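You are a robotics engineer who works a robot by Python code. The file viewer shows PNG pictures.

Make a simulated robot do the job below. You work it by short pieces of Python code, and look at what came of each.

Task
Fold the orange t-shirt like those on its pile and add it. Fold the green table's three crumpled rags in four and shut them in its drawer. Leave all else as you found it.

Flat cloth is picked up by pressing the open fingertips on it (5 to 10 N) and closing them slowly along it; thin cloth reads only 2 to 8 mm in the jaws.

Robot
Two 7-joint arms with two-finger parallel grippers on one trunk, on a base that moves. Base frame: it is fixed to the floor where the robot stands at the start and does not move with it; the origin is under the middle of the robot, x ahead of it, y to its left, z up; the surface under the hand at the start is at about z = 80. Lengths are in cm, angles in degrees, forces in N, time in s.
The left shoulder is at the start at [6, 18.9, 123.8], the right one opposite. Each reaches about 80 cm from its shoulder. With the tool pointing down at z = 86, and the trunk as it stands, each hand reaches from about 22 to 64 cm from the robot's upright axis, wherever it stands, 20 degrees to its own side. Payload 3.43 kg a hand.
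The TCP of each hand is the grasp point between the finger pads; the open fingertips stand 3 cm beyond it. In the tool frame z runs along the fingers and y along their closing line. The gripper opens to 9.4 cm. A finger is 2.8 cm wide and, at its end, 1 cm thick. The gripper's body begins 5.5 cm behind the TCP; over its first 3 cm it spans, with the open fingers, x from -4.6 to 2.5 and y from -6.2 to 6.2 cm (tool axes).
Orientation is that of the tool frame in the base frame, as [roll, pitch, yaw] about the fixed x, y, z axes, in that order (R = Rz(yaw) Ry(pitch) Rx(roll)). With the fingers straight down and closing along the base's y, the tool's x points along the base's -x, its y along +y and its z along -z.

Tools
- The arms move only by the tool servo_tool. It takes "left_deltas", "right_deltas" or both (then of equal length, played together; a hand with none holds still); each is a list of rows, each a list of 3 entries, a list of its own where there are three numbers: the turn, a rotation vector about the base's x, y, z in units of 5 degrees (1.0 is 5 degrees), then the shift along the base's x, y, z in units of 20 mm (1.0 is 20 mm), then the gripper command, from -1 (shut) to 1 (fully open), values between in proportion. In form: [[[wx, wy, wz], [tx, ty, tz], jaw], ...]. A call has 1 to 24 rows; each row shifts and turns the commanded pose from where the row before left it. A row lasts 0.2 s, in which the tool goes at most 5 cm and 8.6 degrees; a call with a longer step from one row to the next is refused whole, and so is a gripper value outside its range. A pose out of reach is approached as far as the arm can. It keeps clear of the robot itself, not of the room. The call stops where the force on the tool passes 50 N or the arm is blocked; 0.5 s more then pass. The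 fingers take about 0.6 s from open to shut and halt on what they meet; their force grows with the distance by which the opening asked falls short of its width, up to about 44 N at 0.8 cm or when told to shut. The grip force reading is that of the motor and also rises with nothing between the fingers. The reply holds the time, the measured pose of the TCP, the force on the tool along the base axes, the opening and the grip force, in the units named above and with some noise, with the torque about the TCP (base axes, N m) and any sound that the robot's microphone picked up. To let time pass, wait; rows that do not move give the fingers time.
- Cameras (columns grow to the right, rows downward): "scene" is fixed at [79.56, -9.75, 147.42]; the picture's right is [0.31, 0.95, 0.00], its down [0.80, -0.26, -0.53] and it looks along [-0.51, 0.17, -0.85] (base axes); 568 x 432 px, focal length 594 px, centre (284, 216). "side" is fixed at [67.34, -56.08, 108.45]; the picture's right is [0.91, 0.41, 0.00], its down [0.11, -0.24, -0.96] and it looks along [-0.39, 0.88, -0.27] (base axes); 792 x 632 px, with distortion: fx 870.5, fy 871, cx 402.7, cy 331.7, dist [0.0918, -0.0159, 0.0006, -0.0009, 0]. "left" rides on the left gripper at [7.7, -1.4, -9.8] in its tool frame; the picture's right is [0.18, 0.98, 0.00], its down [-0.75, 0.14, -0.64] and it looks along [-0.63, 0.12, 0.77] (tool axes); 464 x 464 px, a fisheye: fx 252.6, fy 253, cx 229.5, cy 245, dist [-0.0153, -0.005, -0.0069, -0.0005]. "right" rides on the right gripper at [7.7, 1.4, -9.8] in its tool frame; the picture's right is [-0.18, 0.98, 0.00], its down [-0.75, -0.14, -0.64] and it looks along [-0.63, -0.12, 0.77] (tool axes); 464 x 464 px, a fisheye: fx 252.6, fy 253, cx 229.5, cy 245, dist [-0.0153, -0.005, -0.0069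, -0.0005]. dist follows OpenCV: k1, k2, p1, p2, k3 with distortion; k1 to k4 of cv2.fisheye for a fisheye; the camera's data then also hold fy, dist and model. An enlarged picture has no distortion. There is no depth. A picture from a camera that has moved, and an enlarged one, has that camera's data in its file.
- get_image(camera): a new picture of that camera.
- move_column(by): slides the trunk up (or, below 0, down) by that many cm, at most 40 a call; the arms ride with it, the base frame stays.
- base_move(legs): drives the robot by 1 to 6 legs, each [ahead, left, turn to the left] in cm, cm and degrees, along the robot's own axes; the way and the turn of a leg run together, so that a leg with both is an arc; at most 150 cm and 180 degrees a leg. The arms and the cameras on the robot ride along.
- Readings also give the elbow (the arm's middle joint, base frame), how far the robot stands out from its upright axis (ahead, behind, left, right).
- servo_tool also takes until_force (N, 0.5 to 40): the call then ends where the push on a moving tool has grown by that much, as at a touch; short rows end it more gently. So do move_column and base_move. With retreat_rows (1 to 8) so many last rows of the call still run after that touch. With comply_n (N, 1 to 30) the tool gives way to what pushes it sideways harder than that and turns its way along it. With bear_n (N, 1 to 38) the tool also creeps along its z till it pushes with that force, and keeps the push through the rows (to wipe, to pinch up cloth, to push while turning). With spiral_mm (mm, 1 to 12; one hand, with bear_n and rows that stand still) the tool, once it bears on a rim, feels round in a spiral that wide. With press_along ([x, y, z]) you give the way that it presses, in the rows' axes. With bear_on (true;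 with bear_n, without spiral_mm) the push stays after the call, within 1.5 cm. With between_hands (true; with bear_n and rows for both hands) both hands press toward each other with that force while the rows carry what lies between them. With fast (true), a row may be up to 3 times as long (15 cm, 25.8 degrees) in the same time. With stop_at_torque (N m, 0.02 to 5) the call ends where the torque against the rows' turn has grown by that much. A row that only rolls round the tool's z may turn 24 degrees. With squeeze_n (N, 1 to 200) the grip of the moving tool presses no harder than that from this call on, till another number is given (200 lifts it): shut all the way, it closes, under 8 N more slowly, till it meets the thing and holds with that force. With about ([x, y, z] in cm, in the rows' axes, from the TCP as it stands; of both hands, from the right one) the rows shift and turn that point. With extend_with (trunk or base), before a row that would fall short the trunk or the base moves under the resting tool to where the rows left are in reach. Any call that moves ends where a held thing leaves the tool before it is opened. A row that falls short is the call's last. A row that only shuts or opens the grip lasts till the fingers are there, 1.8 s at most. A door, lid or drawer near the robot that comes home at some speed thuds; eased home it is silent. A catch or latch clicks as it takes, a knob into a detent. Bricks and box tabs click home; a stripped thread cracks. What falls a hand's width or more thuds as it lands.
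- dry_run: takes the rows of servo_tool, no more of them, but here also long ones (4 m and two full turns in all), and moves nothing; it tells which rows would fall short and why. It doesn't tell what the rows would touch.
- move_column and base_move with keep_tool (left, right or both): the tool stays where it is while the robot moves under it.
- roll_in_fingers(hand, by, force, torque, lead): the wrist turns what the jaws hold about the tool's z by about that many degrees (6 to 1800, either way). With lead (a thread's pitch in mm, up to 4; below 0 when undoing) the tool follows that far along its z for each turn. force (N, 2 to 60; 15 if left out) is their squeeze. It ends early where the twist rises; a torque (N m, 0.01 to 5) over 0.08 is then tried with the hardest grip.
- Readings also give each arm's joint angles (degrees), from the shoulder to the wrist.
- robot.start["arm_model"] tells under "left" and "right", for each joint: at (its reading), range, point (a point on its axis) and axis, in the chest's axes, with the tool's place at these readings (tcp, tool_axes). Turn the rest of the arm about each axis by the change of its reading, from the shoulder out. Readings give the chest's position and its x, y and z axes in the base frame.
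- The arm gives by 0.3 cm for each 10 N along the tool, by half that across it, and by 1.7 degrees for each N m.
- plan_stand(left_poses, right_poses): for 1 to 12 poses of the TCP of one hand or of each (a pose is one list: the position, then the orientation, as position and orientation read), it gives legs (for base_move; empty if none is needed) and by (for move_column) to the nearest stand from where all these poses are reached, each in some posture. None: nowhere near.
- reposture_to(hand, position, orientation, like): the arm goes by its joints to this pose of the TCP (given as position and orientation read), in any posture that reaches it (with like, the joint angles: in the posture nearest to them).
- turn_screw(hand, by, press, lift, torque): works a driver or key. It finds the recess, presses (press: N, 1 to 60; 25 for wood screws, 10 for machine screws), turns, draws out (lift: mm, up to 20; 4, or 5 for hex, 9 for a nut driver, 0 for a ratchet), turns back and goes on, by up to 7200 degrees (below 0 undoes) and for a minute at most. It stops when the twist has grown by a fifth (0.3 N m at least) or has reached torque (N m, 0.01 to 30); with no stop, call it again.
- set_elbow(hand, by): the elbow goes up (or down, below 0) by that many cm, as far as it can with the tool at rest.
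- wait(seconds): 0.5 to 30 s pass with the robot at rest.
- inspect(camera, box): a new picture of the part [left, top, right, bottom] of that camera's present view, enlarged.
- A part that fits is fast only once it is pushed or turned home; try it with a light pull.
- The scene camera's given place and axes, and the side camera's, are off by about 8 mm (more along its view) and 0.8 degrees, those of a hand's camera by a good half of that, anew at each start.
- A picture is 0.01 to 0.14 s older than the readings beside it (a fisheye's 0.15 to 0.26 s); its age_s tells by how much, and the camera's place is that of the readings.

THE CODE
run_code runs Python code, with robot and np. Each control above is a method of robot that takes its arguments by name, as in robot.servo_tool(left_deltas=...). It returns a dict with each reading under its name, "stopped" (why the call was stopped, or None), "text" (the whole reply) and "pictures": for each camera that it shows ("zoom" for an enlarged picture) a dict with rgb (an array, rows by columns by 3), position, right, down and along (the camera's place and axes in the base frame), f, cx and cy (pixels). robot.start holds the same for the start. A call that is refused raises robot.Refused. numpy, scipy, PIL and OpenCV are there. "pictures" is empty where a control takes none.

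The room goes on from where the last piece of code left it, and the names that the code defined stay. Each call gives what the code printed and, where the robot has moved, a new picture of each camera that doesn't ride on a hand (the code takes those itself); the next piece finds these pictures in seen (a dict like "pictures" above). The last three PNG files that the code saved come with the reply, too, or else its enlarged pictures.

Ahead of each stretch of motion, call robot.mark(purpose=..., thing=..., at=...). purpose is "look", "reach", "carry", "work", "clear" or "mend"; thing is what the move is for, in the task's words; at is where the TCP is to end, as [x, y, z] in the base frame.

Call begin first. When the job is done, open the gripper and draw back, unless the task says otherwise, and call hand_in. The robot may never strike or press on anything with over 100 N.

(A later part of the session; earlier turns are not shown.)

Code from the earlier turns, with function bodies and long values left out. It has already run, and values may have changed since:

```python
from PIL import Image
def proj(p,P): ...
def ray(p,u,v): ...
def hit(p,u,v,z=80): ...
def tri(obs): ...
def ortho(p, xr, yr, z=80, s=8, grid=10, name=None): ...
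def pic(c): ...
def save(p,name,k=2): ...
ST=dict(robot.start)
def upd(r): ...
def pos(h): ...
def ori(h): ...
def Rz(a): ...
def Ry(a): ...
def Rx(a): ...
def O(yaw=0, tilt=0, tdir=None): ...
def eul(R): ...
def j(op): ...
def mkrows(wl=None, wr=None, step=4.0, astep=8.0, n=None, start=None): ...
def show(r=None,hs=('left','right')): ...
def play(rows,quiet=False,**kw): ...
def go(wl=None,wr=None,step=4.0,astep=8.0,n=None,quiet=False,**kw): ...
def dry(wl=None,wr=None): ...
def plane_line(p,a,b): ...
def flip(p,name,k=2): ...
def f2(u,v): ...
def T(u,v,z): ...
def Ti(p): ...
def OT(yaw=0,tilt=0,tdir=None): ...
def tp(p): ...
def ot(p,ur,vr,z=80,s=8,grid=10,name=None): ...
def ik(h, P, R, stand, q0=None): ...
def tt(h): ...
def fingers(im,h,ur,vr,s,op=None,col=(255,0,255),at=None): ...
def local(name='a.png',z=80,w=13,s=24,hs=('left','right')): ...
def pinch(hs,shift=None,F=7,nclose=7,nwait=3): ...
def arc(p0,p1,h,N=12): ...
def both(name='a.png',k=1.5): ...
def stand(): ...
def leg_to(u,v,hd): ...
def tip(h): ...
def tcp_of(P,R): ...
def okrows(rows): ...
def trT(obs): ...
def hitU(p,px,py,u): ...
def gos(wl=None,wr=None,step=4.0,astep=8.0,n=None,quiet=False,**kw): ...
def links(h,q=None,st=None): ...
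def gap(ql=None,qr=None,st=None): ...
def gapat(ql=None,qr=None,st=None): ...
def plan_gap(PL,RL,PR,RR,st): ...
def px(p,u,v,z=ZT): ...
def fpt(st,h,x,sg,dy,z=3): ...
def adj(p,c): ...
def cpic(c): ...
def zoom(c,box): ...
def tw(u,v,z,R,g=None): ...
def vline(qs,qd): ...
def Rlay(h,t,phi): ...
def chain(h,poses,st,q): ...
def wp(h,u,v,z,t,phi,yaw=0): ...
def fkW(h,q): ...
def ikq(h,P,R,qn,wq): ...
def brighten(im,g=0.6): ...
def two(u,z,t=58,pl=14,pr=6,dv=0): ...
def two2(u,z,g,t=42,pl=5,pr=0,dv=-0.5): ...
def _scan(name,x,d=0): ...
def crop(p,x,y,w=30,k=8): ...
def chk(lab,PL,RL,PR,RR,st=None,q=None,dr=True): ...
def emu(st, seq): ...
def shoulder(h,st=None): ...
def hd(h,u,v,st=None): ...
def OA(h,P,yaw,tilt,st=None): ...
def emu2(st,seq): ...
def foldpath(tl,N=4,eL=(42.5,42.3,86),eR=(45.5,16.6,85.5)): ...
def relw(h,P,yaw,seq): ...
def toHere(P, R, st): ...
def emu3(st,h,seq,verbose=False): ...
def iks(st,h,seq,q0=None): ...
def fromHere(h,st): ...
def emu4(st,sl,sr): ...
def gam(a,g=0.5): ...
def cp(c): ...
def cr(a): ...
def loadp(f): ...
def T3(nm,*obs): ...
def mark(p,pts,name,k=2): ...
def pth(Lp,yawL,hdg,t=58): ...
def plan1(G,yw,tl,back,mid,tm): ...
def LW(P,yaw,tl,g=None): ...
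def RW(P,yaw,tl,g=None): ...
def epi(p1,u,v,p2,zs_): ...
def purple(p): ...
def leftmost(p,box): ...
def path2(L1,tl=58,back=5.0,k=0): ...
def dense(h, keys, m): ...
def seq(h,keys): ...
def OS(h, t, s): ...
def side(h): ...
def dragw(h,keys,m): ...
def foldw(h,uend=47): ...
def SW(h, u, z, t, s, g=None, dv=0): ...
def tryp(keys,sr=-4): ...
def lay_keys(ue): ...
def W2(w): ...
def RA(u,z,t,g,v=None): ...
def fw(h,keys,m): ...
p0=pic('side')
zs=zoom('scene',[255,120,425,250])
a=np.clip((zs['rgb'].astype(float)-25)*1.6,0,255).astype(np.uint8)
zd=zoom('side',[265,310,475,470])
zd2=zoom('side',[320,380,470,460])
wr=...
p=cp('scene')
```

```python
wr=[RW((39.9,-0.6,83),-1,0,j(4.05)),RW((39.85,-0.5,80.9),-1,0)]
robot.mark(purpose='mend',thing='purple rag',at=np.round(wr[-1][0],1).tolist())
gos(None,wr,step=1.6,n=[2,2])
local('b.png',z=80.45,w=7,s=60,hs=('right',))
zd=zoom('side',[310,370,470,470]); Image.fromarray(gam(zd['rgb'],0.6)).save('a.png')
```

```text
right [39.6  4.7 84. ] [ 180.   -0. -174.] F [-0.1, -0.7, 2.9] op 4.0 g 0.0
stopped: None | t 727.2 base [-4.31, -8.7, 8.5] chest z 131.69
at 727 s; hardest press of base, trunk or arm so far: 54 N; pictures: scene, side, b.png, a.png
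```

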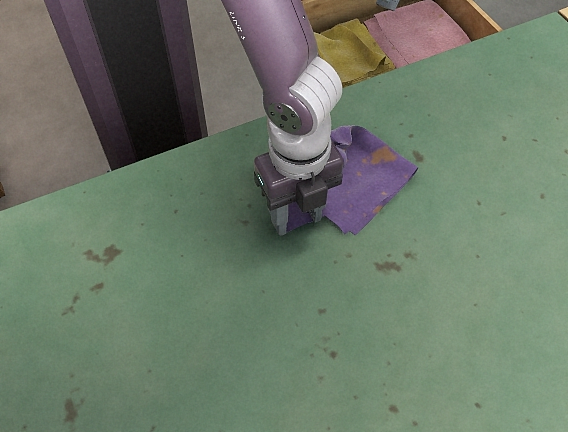

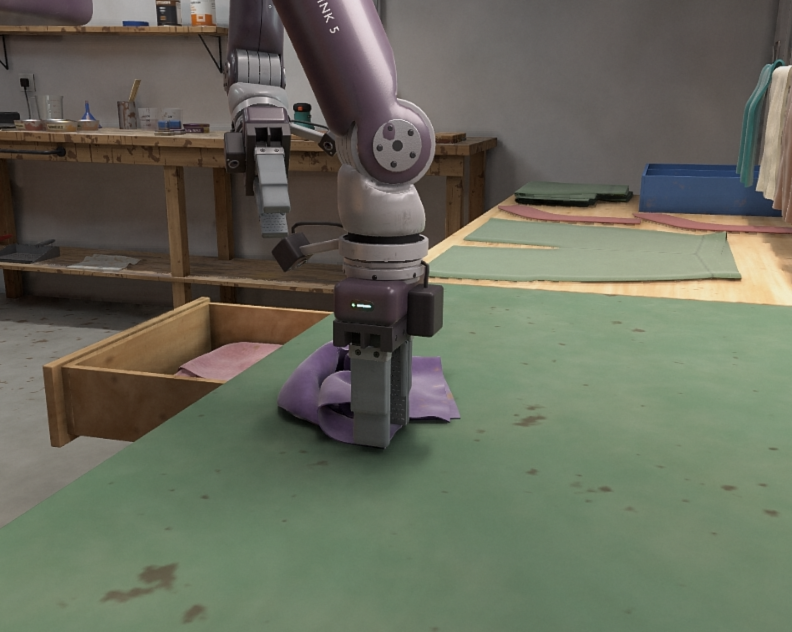

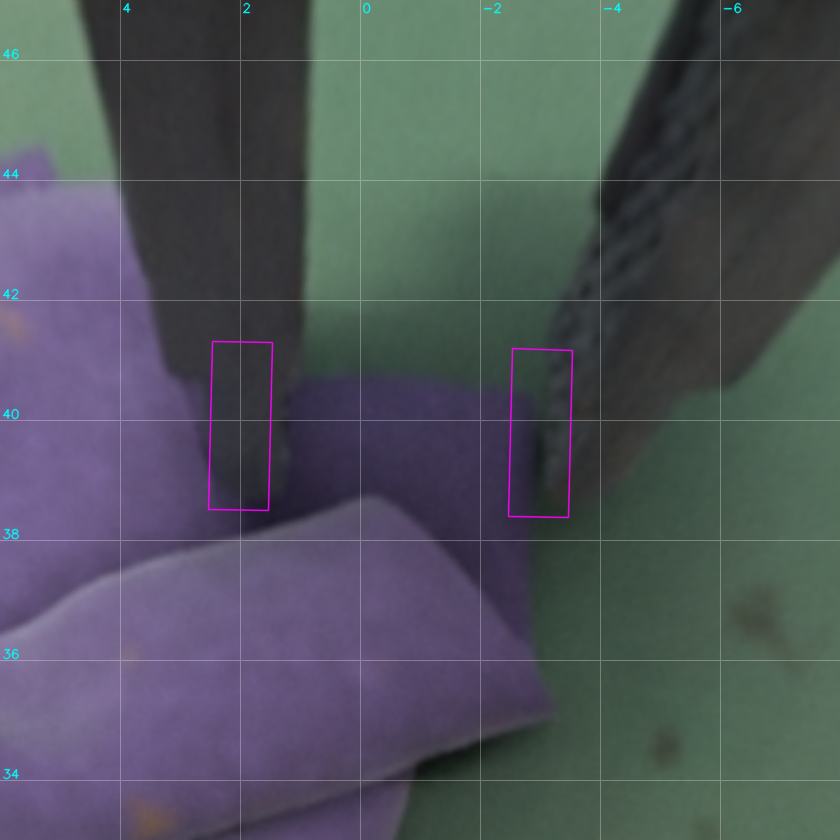

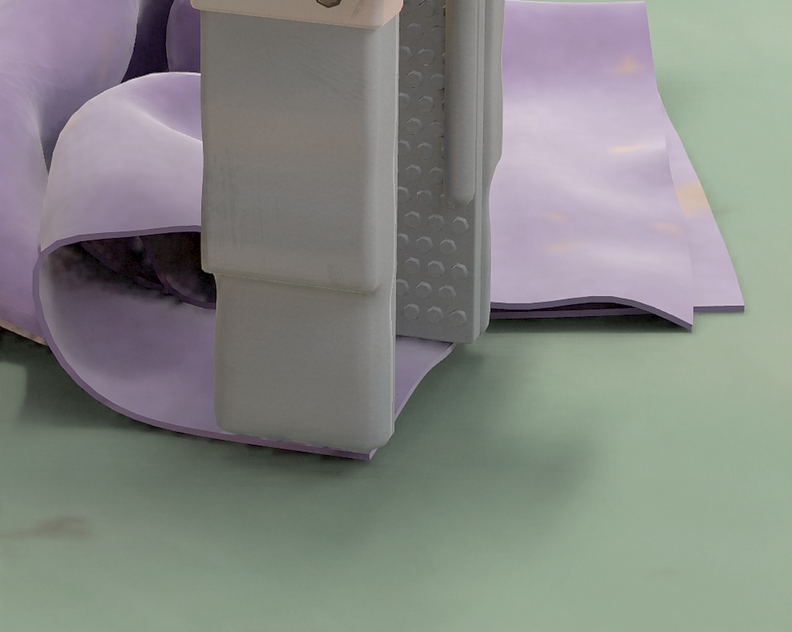

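```python
pinch(('right',),F=7,nclose=6,nwait=2)
P=Ti(tip('right')); print(P)
gos(None,[RW((P[0]+1.5,P[1]-2.5,85),-1,0)],step=2)
zd=zoom('side',[270,300,490,480]); Image.fromarray(gam(zd['rgb'],0.6)).save('a.png'); zr=zoom('right',[110,90,330,280]); Image.fromarray(gam(zr['rgb'],0.7)).resize((928,928),Image.LANCZOS).save('b.png')
```

```text
right [39.6  4.8 83.9] [ 180.    0. -174.] F [-1.2, 0.9, 7.4] op 0.18 g 42.8
stopped: None | t 730.9 base [-4.31, -8.7, 8.5] chest z 131.67
[39.91248384 -0.4430058  80.88001828]
right [41.3  2.4 87.7] [-180.    0. -174.] F [-0.1, 0.3, -0.1] op 0.18 g 43.1
stopped: None | t 732.0 base [-4.31, -8.7, 8.5] chest z 131.65
at 732 s; hardest press of base, trunk or arm so far: 54 N; pictures: scene, side, a.png, b.png
```

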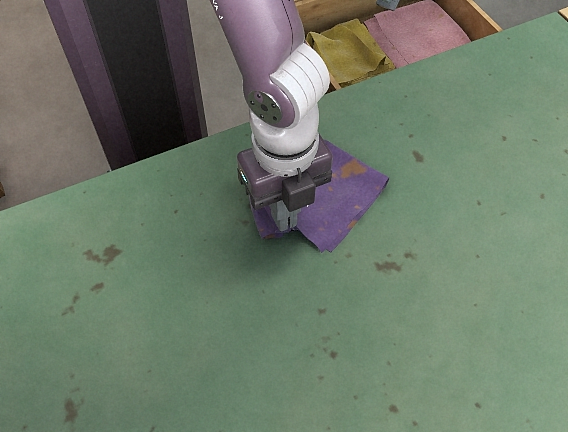

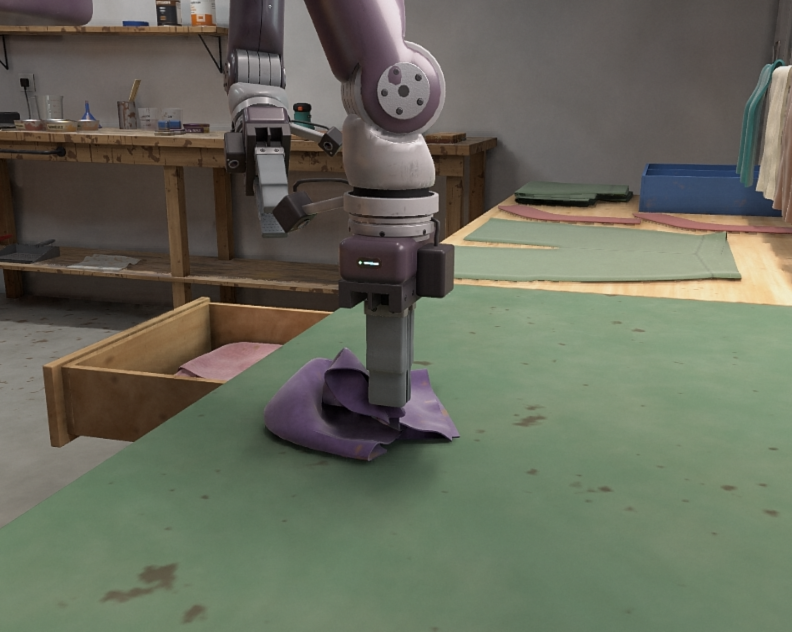

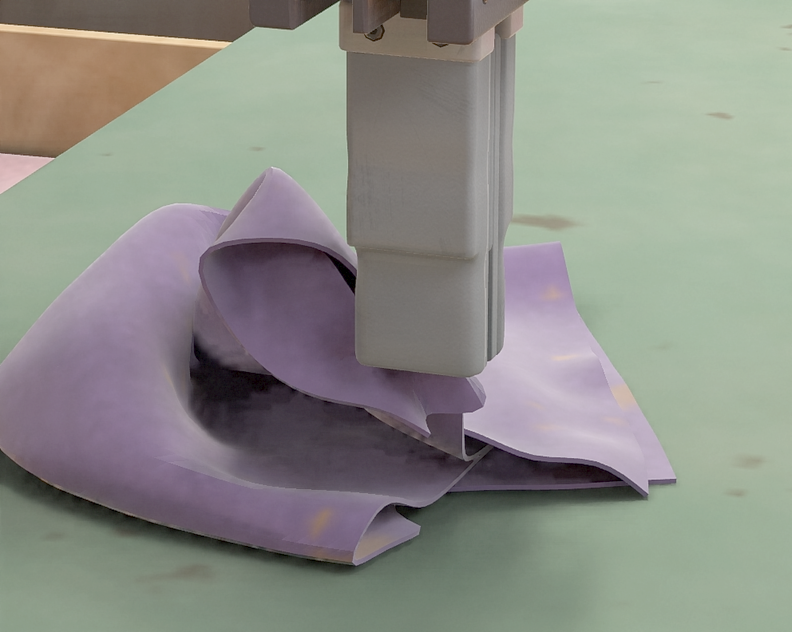

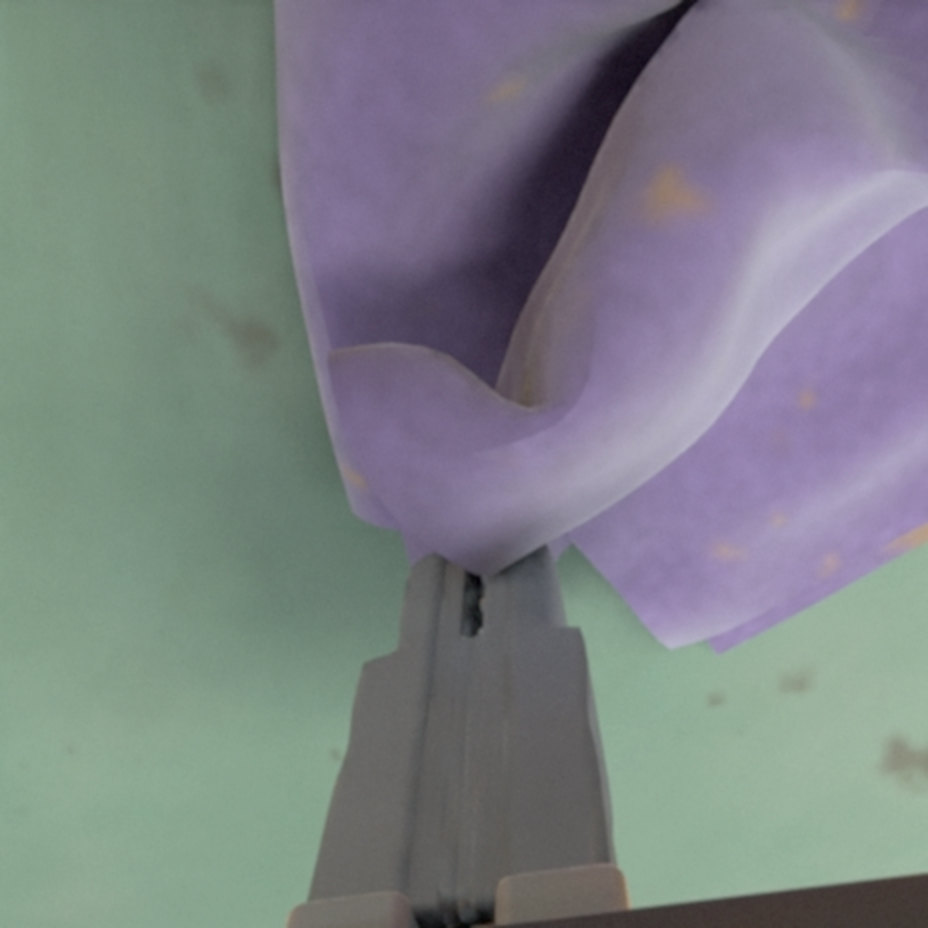

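```python
wr=[RW((42.5,-5,92),-5,0),RW((44,-7,100),-12,0),RW((45,-8,109),-20,0)]
robot.mark(purpose='mend',thing='purple rag',at=np.round(tcp_of(T(45,-8,116),OT(0)),1).tolist())
gos(None,wr,step=2.5)
r=upd(robot.move_column(by=7)); show(r); print(ST['right_joint angles'])
both('c.png')
```

```text
right [ 45.7  -2.  112. ] [-180.    0.  168.] F [-0.1, 0.1, -0.3] op 0.18 g 43.1
stopped: None | t 734.9 base [-4.31, -8.7, 8.5] chest z 131.65
left [ 15.3  26.7 102.7] [130.   0.  39.] F [-1.4, 0.3, -0.5] op 3.03 g 0.0
right [ 45.8  -2.  119. ] [-180.    0.  168.] F [-0.1, 0.1, -0.1] op 0.18 g 43.2
stopped: None | t 736.4 base [-4.31, -8.7, 8.5] chest z 138.67
[-21.8, 53.2, -7.4, 90.6, -0.1, 43.4, 42.4]
at 737 s; hardest press of base, trunk or arm so far: 54 N; pictures: scene, side, c.png
```

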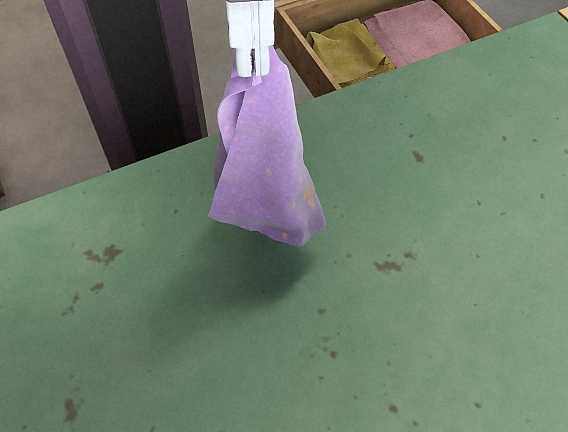

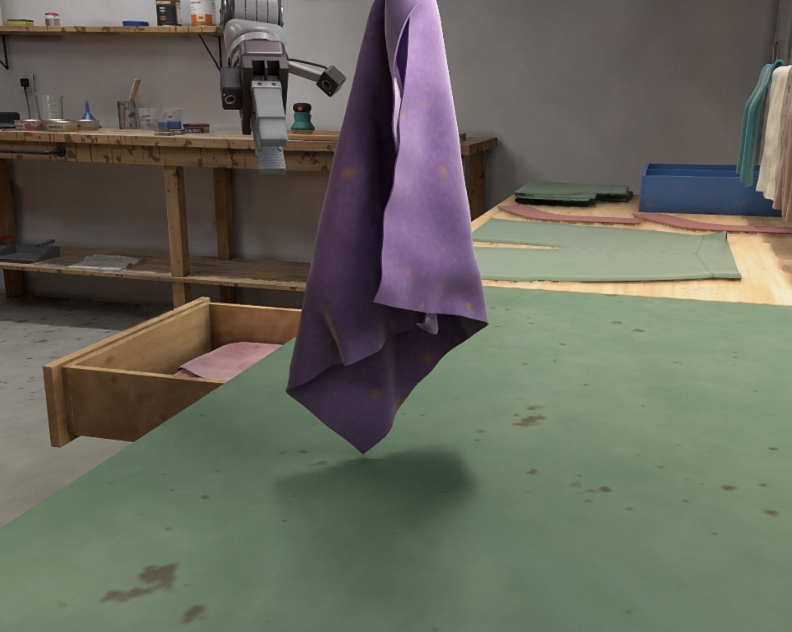

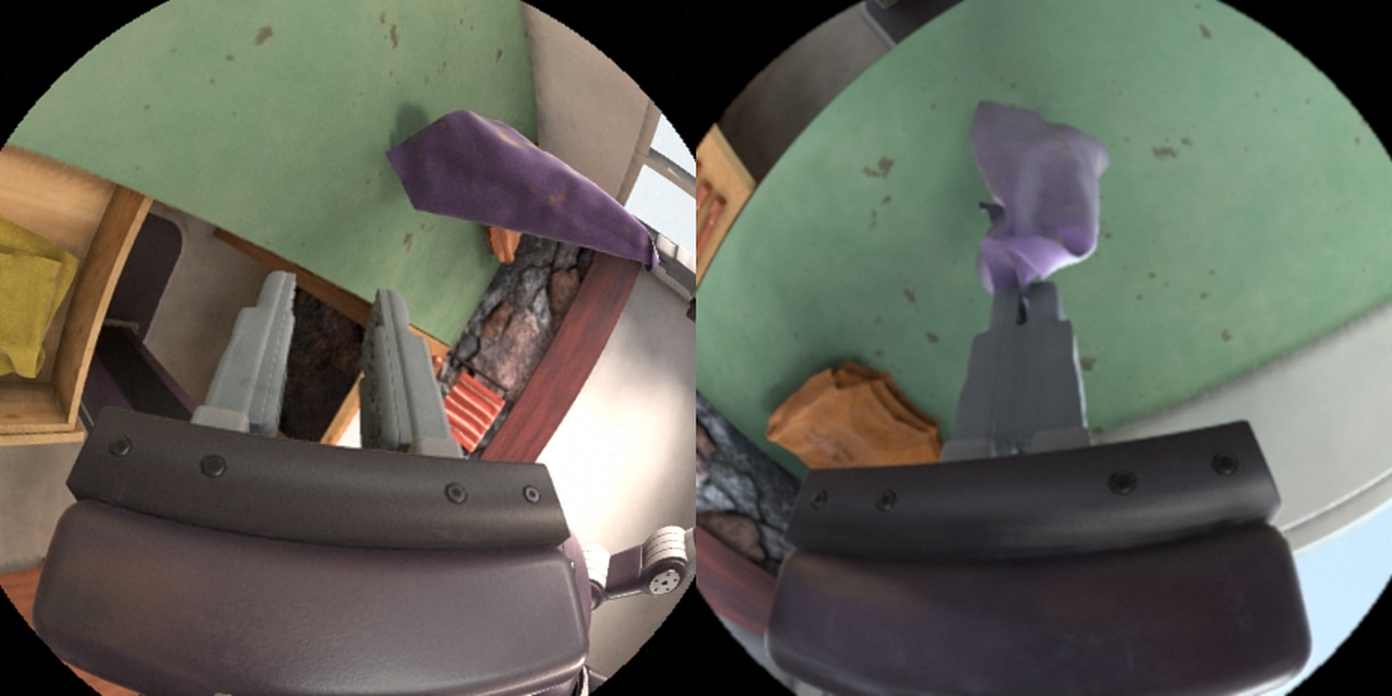

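```python
zs=zoom('scene',[180,30,350,270]); zd=zoom('side',[260,0,520,470])
Image.fromarray(zs['rgb']).resize((1136,864),Image.LANCZOS).save('a.png'); Image.fromarray(gam(zd['rgb'],0.65)).resize((1188,948),Image.LANCZOS).save('b.png')
zt=zoom('scene',[205,40,305,130]); Image.fromarray(zt['rgb']).resize((1136,864),Image.LANCZOS).save('c.png')
```

```text
at 739 s; hardest press of base, trunk or arm so far: 54 N; pictures: a.png, b.png, c.png
```

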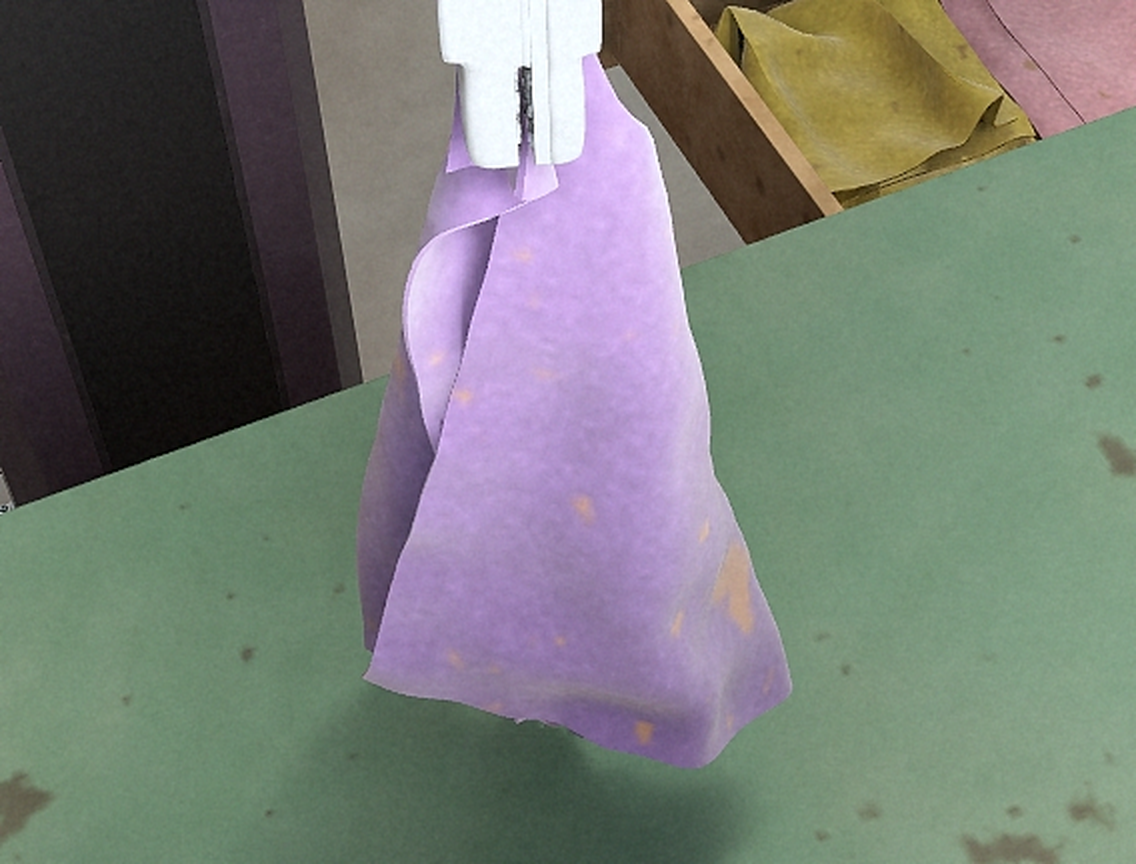

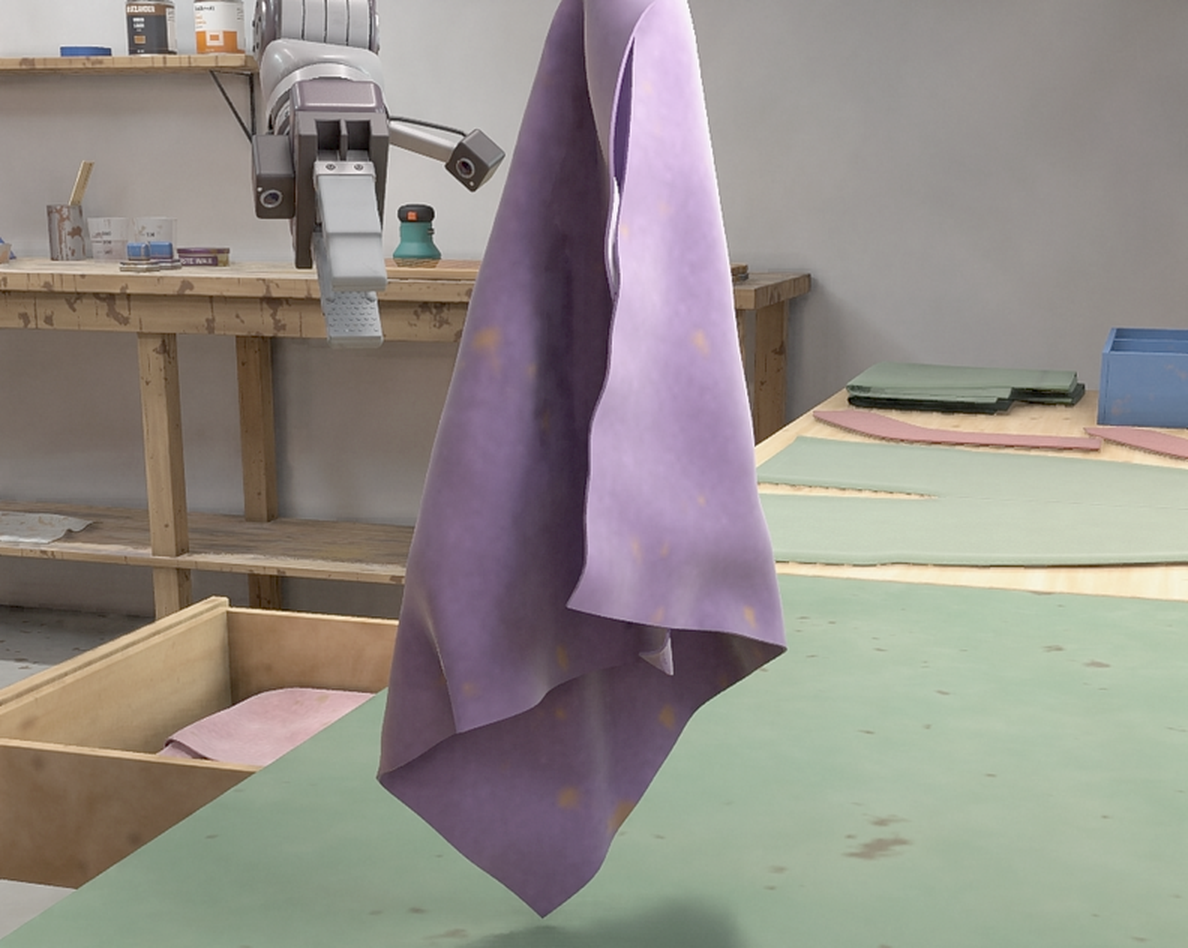

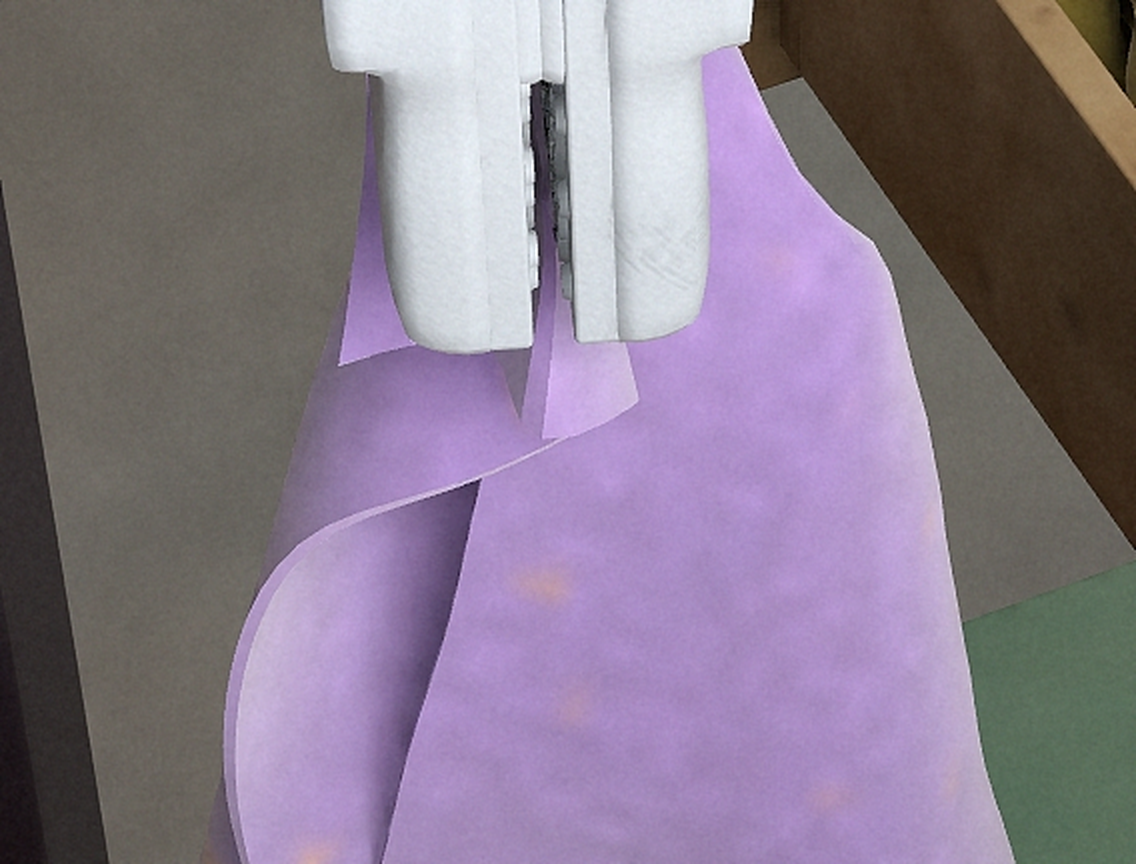

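```python
pts={}
for nm,a,b in(('C',(364,678),(567,605)),('s',(456,659),(637,546)),('s2',(583,508),(700,342)),('hem',(705,765),(786,648))):
    X,e=tri([(zs,a[0]/2,a[1]/2),(zd,b[0]/1.5,b[1]/1.5)]); pts[nm]=Ti(X); print(nm,Ti(X).round(1),np.round(e,2))
pl=pic('left'); X,e=tri([(pl,386/1.5,154/1.5),(zd,542/1.5,917/1.5)]); print('bottom',Ti(X).round(1),e)
G0=Ti(tip('right')); print(G0)
```

```text
C [ 43.2 -13.2  94.9] [0.02 0.02]
s [ 44.8 -10.7  96.5] [0.01 0.01]
s2 [ 45.9  -6.9 102.8] [0.02 0.02]
hem [48.7 -4.6 91.7] [0.01 0.01]
bottom [38.9 -4.4 79.9] [0.22303055178401446, 0.2230305517840078]
[ 45.12523681  -8.00473115 115.99000914]
at 739 s; hardest press of base, trunk or arm so far: 54 N; pictures: none, as the robot has not moved
```

```python
G1=np.array([48,-9.5,115.2]); y1=-100
C1=G1+Rz(y1+20).apply(pts['C']-G0); h=hd('left',*C1[:2]); R=OT(h,58,h); t1=T(*C1)-R.apply([0.7,0,6.5]); print(C1,h,Ti(t1))
wr=[RW((46,-8.5,117.3),-42,0),RW((47,-9,117),-70,0),RW((47.7,-9.3,116.3),-92,0),RW(G1,y1,0)]
wl=[tw(28,18,100,OT(-110,42,-35),j(3.6)),tw(34,10,99,OT(-70,44,-18),j(4.2)),tw(36,2,98.5,OT(-42,51,-18),j(4.8)),(tcp_of(t1,R),R,j(5.2))]
rows=mkrows(wl,wr,3,8); print(len(rows['left']),okrows(rows))
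print(okrows(mkrows(wl+[(tcp_of(T(*C1)-R.apply([0.7,0,-2.4]),R),R,j(5))],wr+[wr[-1]],40,40)))
q=[None,None]
for a,b in zip(wl,wr): chk('',Ti(a[0]+a[1].apply([0,0,3])),a[1],Ti(b[0]+b[1].apply([0,0,3])),b[1],q=q)
```

```text
[42.57082623 -8.52270828 94.12100162] -24.550571607536583 [37.89426312 -6.38648868 98.1591105 ]
17 True
True
 0.2 [ 46.  45.  53.  98. -67. -46. -96.] 0.0 [-21.  54.  -8.  87.   0.  47.  64.] 36.1
 0.0 [ 12.  54.  46. 106. -23. -68. -66.] 0.1 [-20.  58. -14.  88.   0.  47.  91.] 30.9
 0.0 [-11.  82.   9. 125.  -6. -86. -29.] 0.0 [-20.  58. -10.  84.   0.  48. 112.] 21.1
 0.0 [-26.  82.  13. 113.   0. -86.   0.] 0.0 [-19.  60. -11.  83.   0.  48. 120.] 18.7
at 739 s; hardest press of base, trunk or arm so far: 54 N; pictures: scene, side
```

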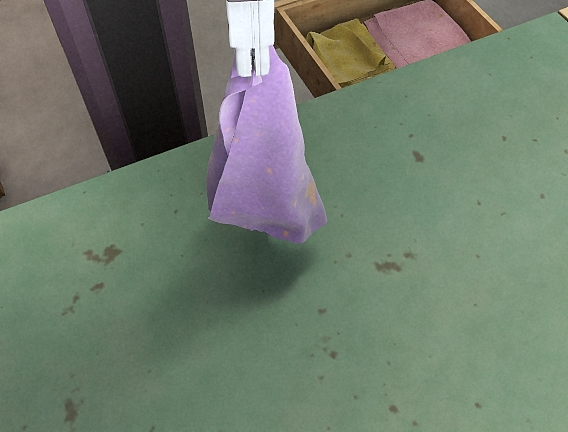

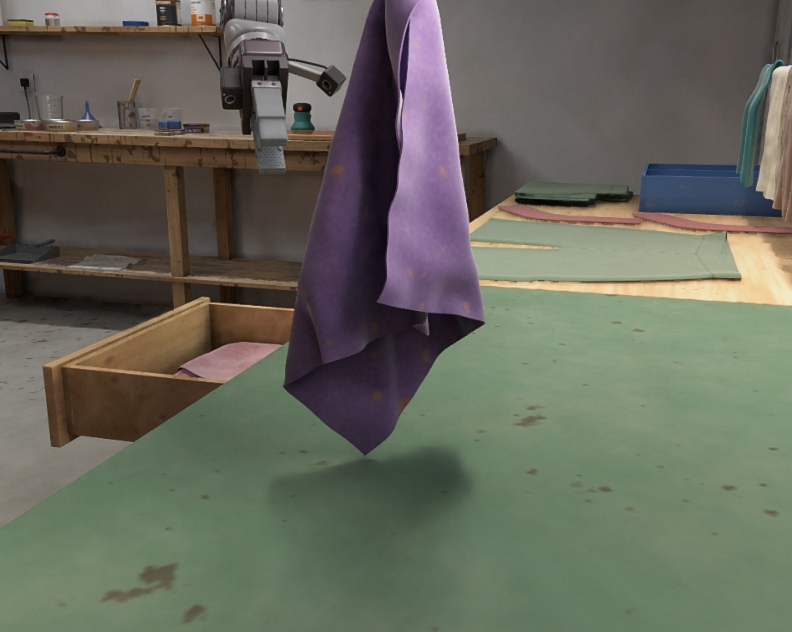

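```python
robot.mark(purpose='mend',thing='purple rag',at=np.round(wl[-1][0],1).tolist())
gos(wl,wr,step=3,astep=7)
print(ST['left_joint angles'],ST['right_joint angles'],gap())
upd(robot.wait(seconds=1.0)); both('c.png')
```

```text
left [36.  -0.8 99.8] [180.  58. 163.] F [-1.1, 0.3, -0.3] op 5.29 g 0.2
right [ 48.8  -3.2 118.2] [180.  -0.  87.] F [-0.3, 0.2, -0.3] op 0.18 g 42.6
stopped: None | t 744.8 base [-4.31, -8.7, 8.5] chest z 138.66
[-27.2, 54.2, 62.4, 79.1, 1.8, -73.6, 0.3] [-19.0, 56.6, -6.4, 83.1, 0.3, 46.3, 119.9] 22.5
at 746 s; hardest press of base, trunk or arm so far: 54 N; pictures: scene, side, c.png
```

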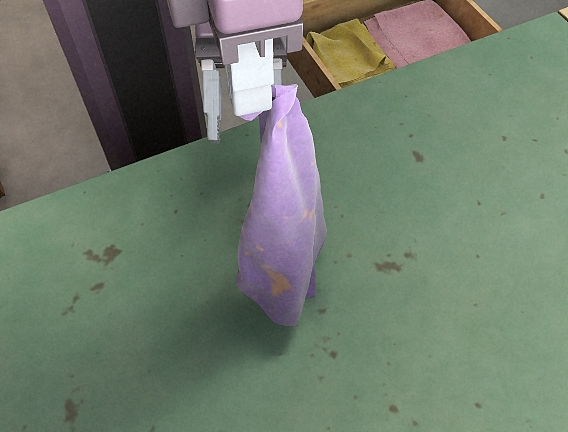

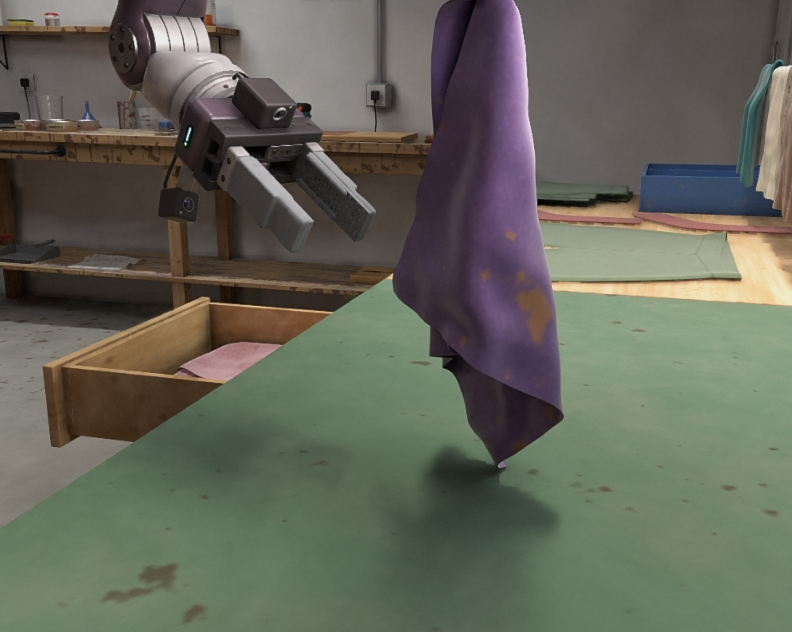

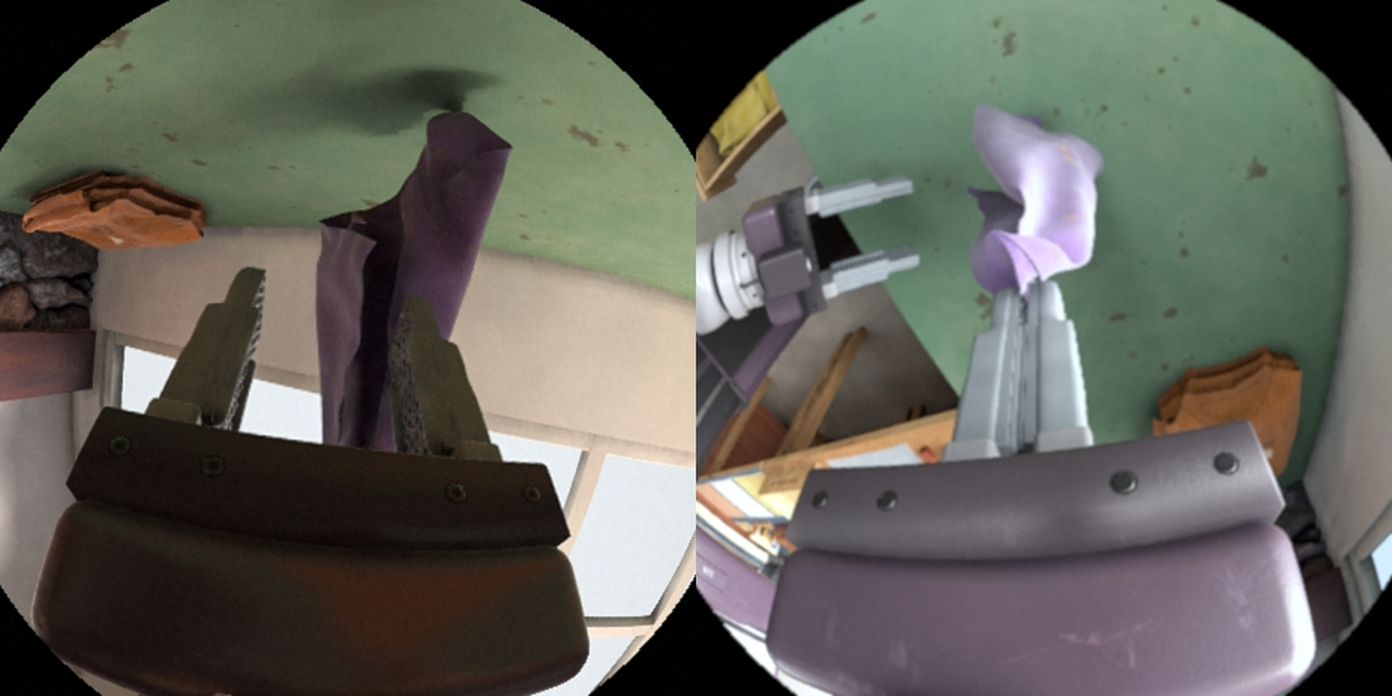

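```python
zd=zoom('side',[340,200,520,380]); zl=zoom('left',[180,110,310,260]); zr=zoom('right',[150,90,260,200])
Image.fromarray(gam(zd['rgb'],0.6)).resize((1188,948),Image.LANCZOS).save('a.png'); Image.fromarray(gam(zl['rgb'],0.5)).resize((928,928),Image.LANCZOS).save('b.png'); Image.fromarray(zr['rgb']).resize((928,928),Image.LANCZOS).save('c.png')
```

```text
at 746 s; hardest press of base, trunk or arm so far: 54 N; pictures: a.png, b.png, c.png
```

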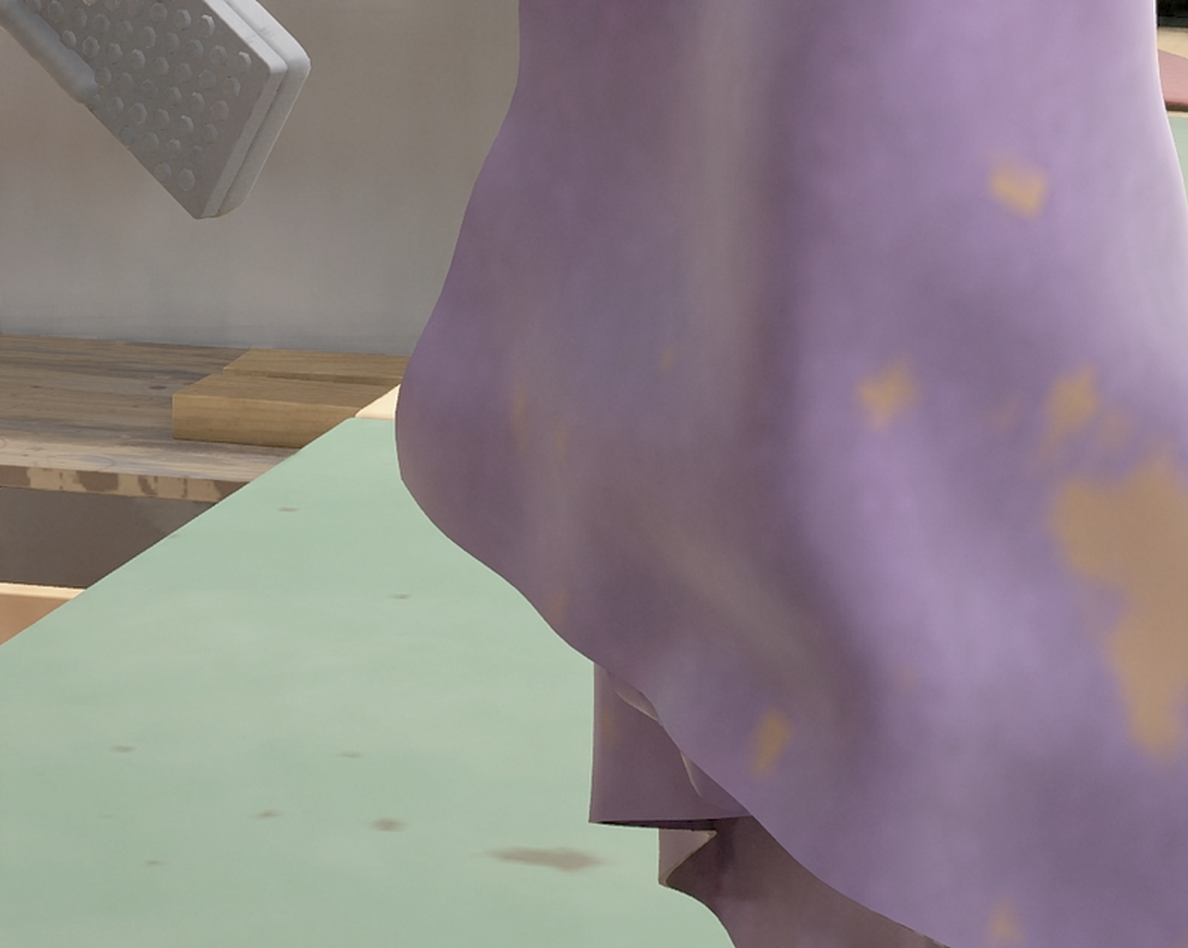

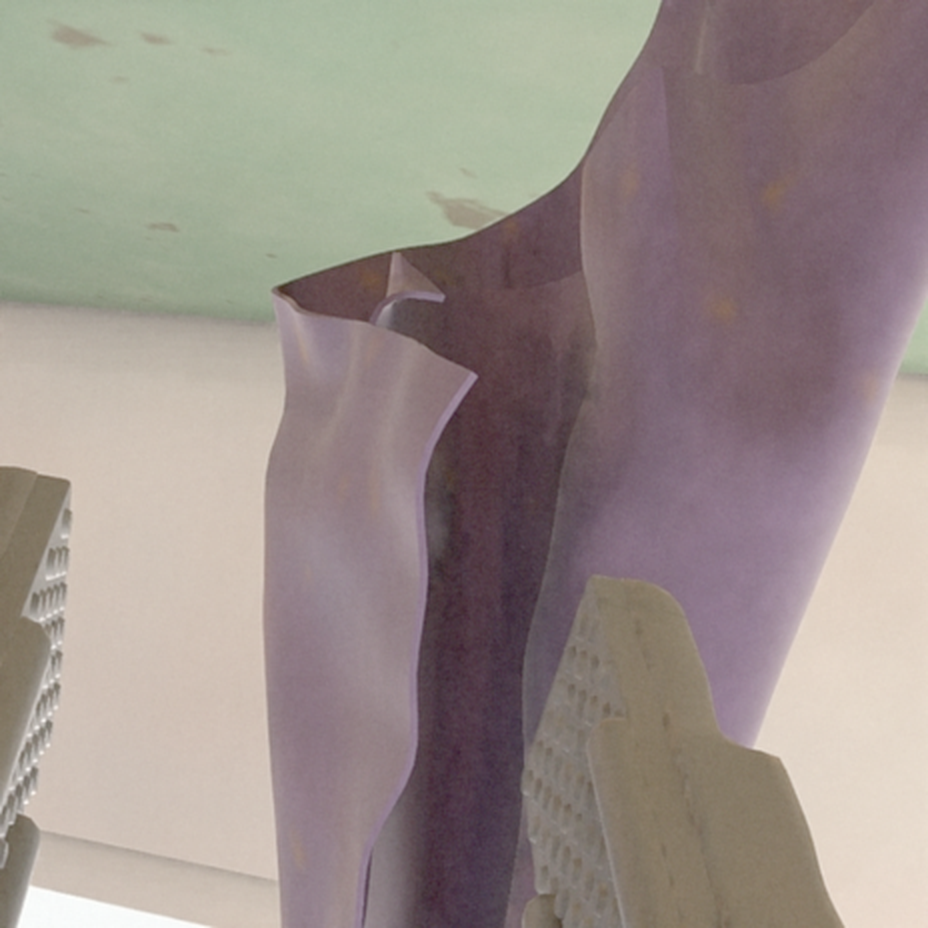

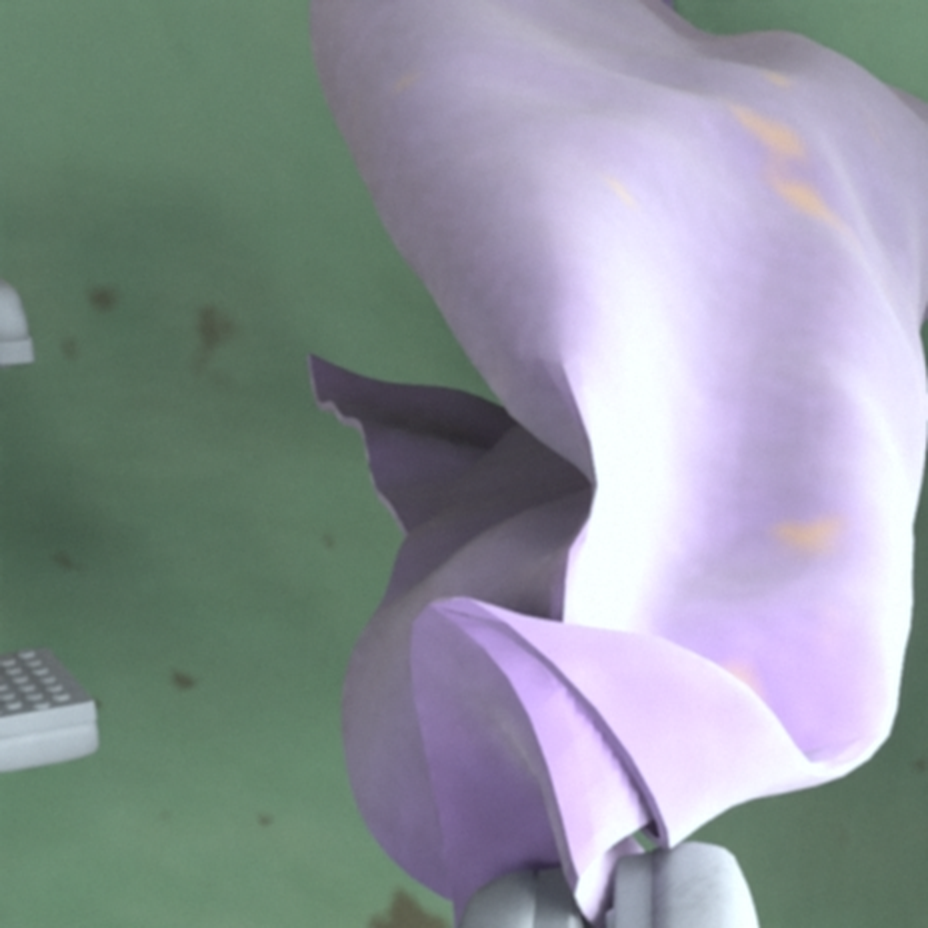

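```python
R=ori('left'); pts={}
for nm,a,b in(('C',(478,375),(310,355)),('CD1',(428,470),(325,405)),('CB1',(420,342),(385,384))):
    X,e=tri([(zl,a[0]/2,a[1]/2),(zr,b[0]/2,b[1]/2)]); pts[nm]=X; print(nm,Ti(X).round(1),np.round(e,2),R.inv().apply(X-tip('left')).round(1),np.round(np.array(proj(zd,X)[:2])*1.5))
for nm,a,b in(('hem',(400,480),None),):
    pass
X,e=tri([(zl,478/2,375/2),(zd,402/1.5,480/1.5)]); print('C by side',Ti(X).round(1),e,R.inv().apply(X-tip('left')).round(1))
X,e=tri([(zl,275/2,290/2),(zd,760/1.5,825/1.5)]); print('x',Ti(X).round(1),e)
for a in((330,315),(375,322),(420,342),(428,470),(420,600)):
    w=ray(zl,a[0]/2,a[1]/2); o=np.array(zl['position']); print(a,[ (R.inv().apply(o+w*d-tip('left')).round(1).tolist(),np.round(np.array(proj(zd,o+w*d)[:2])*1.5).tolist()) for d in (20,22,24)])
```

```text
C [42.  -6.7 94.3] [0.16 0.16] [1.2 1.6 5.3] [382. 462.]
CD1 [42.2 -7.3 95.6] [0.11 0.11] [-0.1  1.1  4.9] [382. 380.]
CB1 [42.9 -7.8 93.7] [0.24 0.24] [1.1 0.9 6.7] [421. 527.]
C by side [42.4 -7.  94.2] [0.046084881891872945, 0.046084881891887336] [1.1 1.5 5.7]
x [ 48.9 -13.1  91.6] [0.06431158904987133, 0.06431158904988384]
(330, 315) [([1.3, -0.6, 6.2], [311.0, 537.0]), ([0.7, -0.6, 8.1], [423.0, 595.0]), ([0.0, -0.5, 9.9], [539.0, 654.0])]
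(375, 322) [([1.4, -0.0, 6.1], [340.0, 529.0]), ([0.7, 0.1, 8.0], [455.0, 585.0]), ([0.1, 0.3, 9.9], [574.0, 643.0])]
(420, 342) [([1.2, 0.6, 6.0], [372.0, 510.0]), ([0.6, 0.8, 7.9], [490.0, 563.0]), ([-0.1, 1.0, 9.8], [611.0, 618.0])]
(428, 470) [([-0.3, 1.1, 5.4], [407.0, 389.0]), ([-1.1, 1.3, 7.2], [530.0, 429.0]), ([-1.9, 1.6, 9.0], [656.0, 469.0])]
(420, 600) [([-1.9, 1.3, 4.6], [426.0, 257.0]), ([-2.9, 1.5, 6.3], [552.0, 281.0]), ([-3.8, 1.8, 8.0], [682.0, 306.0])]
at 746 s; hardest press of base, trunk or arm so far: 54 N; pictures: none, as the robot has not moved
```

```python
R=ori('left'); p=pos('left')
wl=[(p+R.apply([0.25,0.7,3.0]),R,j(3.6)),(p+R.apply([0.25,0.7,7.6]),R,j(3.6))]
robot.mark(purpose='mend',thing='purple rag',at=np.round(wl[-1][0],1).tolist())
gos(wl,None,step=1.6,n=[3,3])
zl=zoom('left',[150,130,320,310]); zr=zoom('right',[140,90,260,210])
Image.fromarray(np.hstack([gam(zl['rgb'],0.5),zr['rgb']])).resize((1392,696),Image.LANCZOS).save('b.png')
```

```text
left [42.3 -1.9 95.5] [180.  58. 163.] F [-1.4, 0.7, -0.6] op 3.59 g 0.0
stopped: None | t 747.7 base [-4.31, -8.7, 8.5] chest z 138.66
at 748 s; hardest press of base, trunk or arm so far: 54 N; pictures: scene, side, b.png
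```

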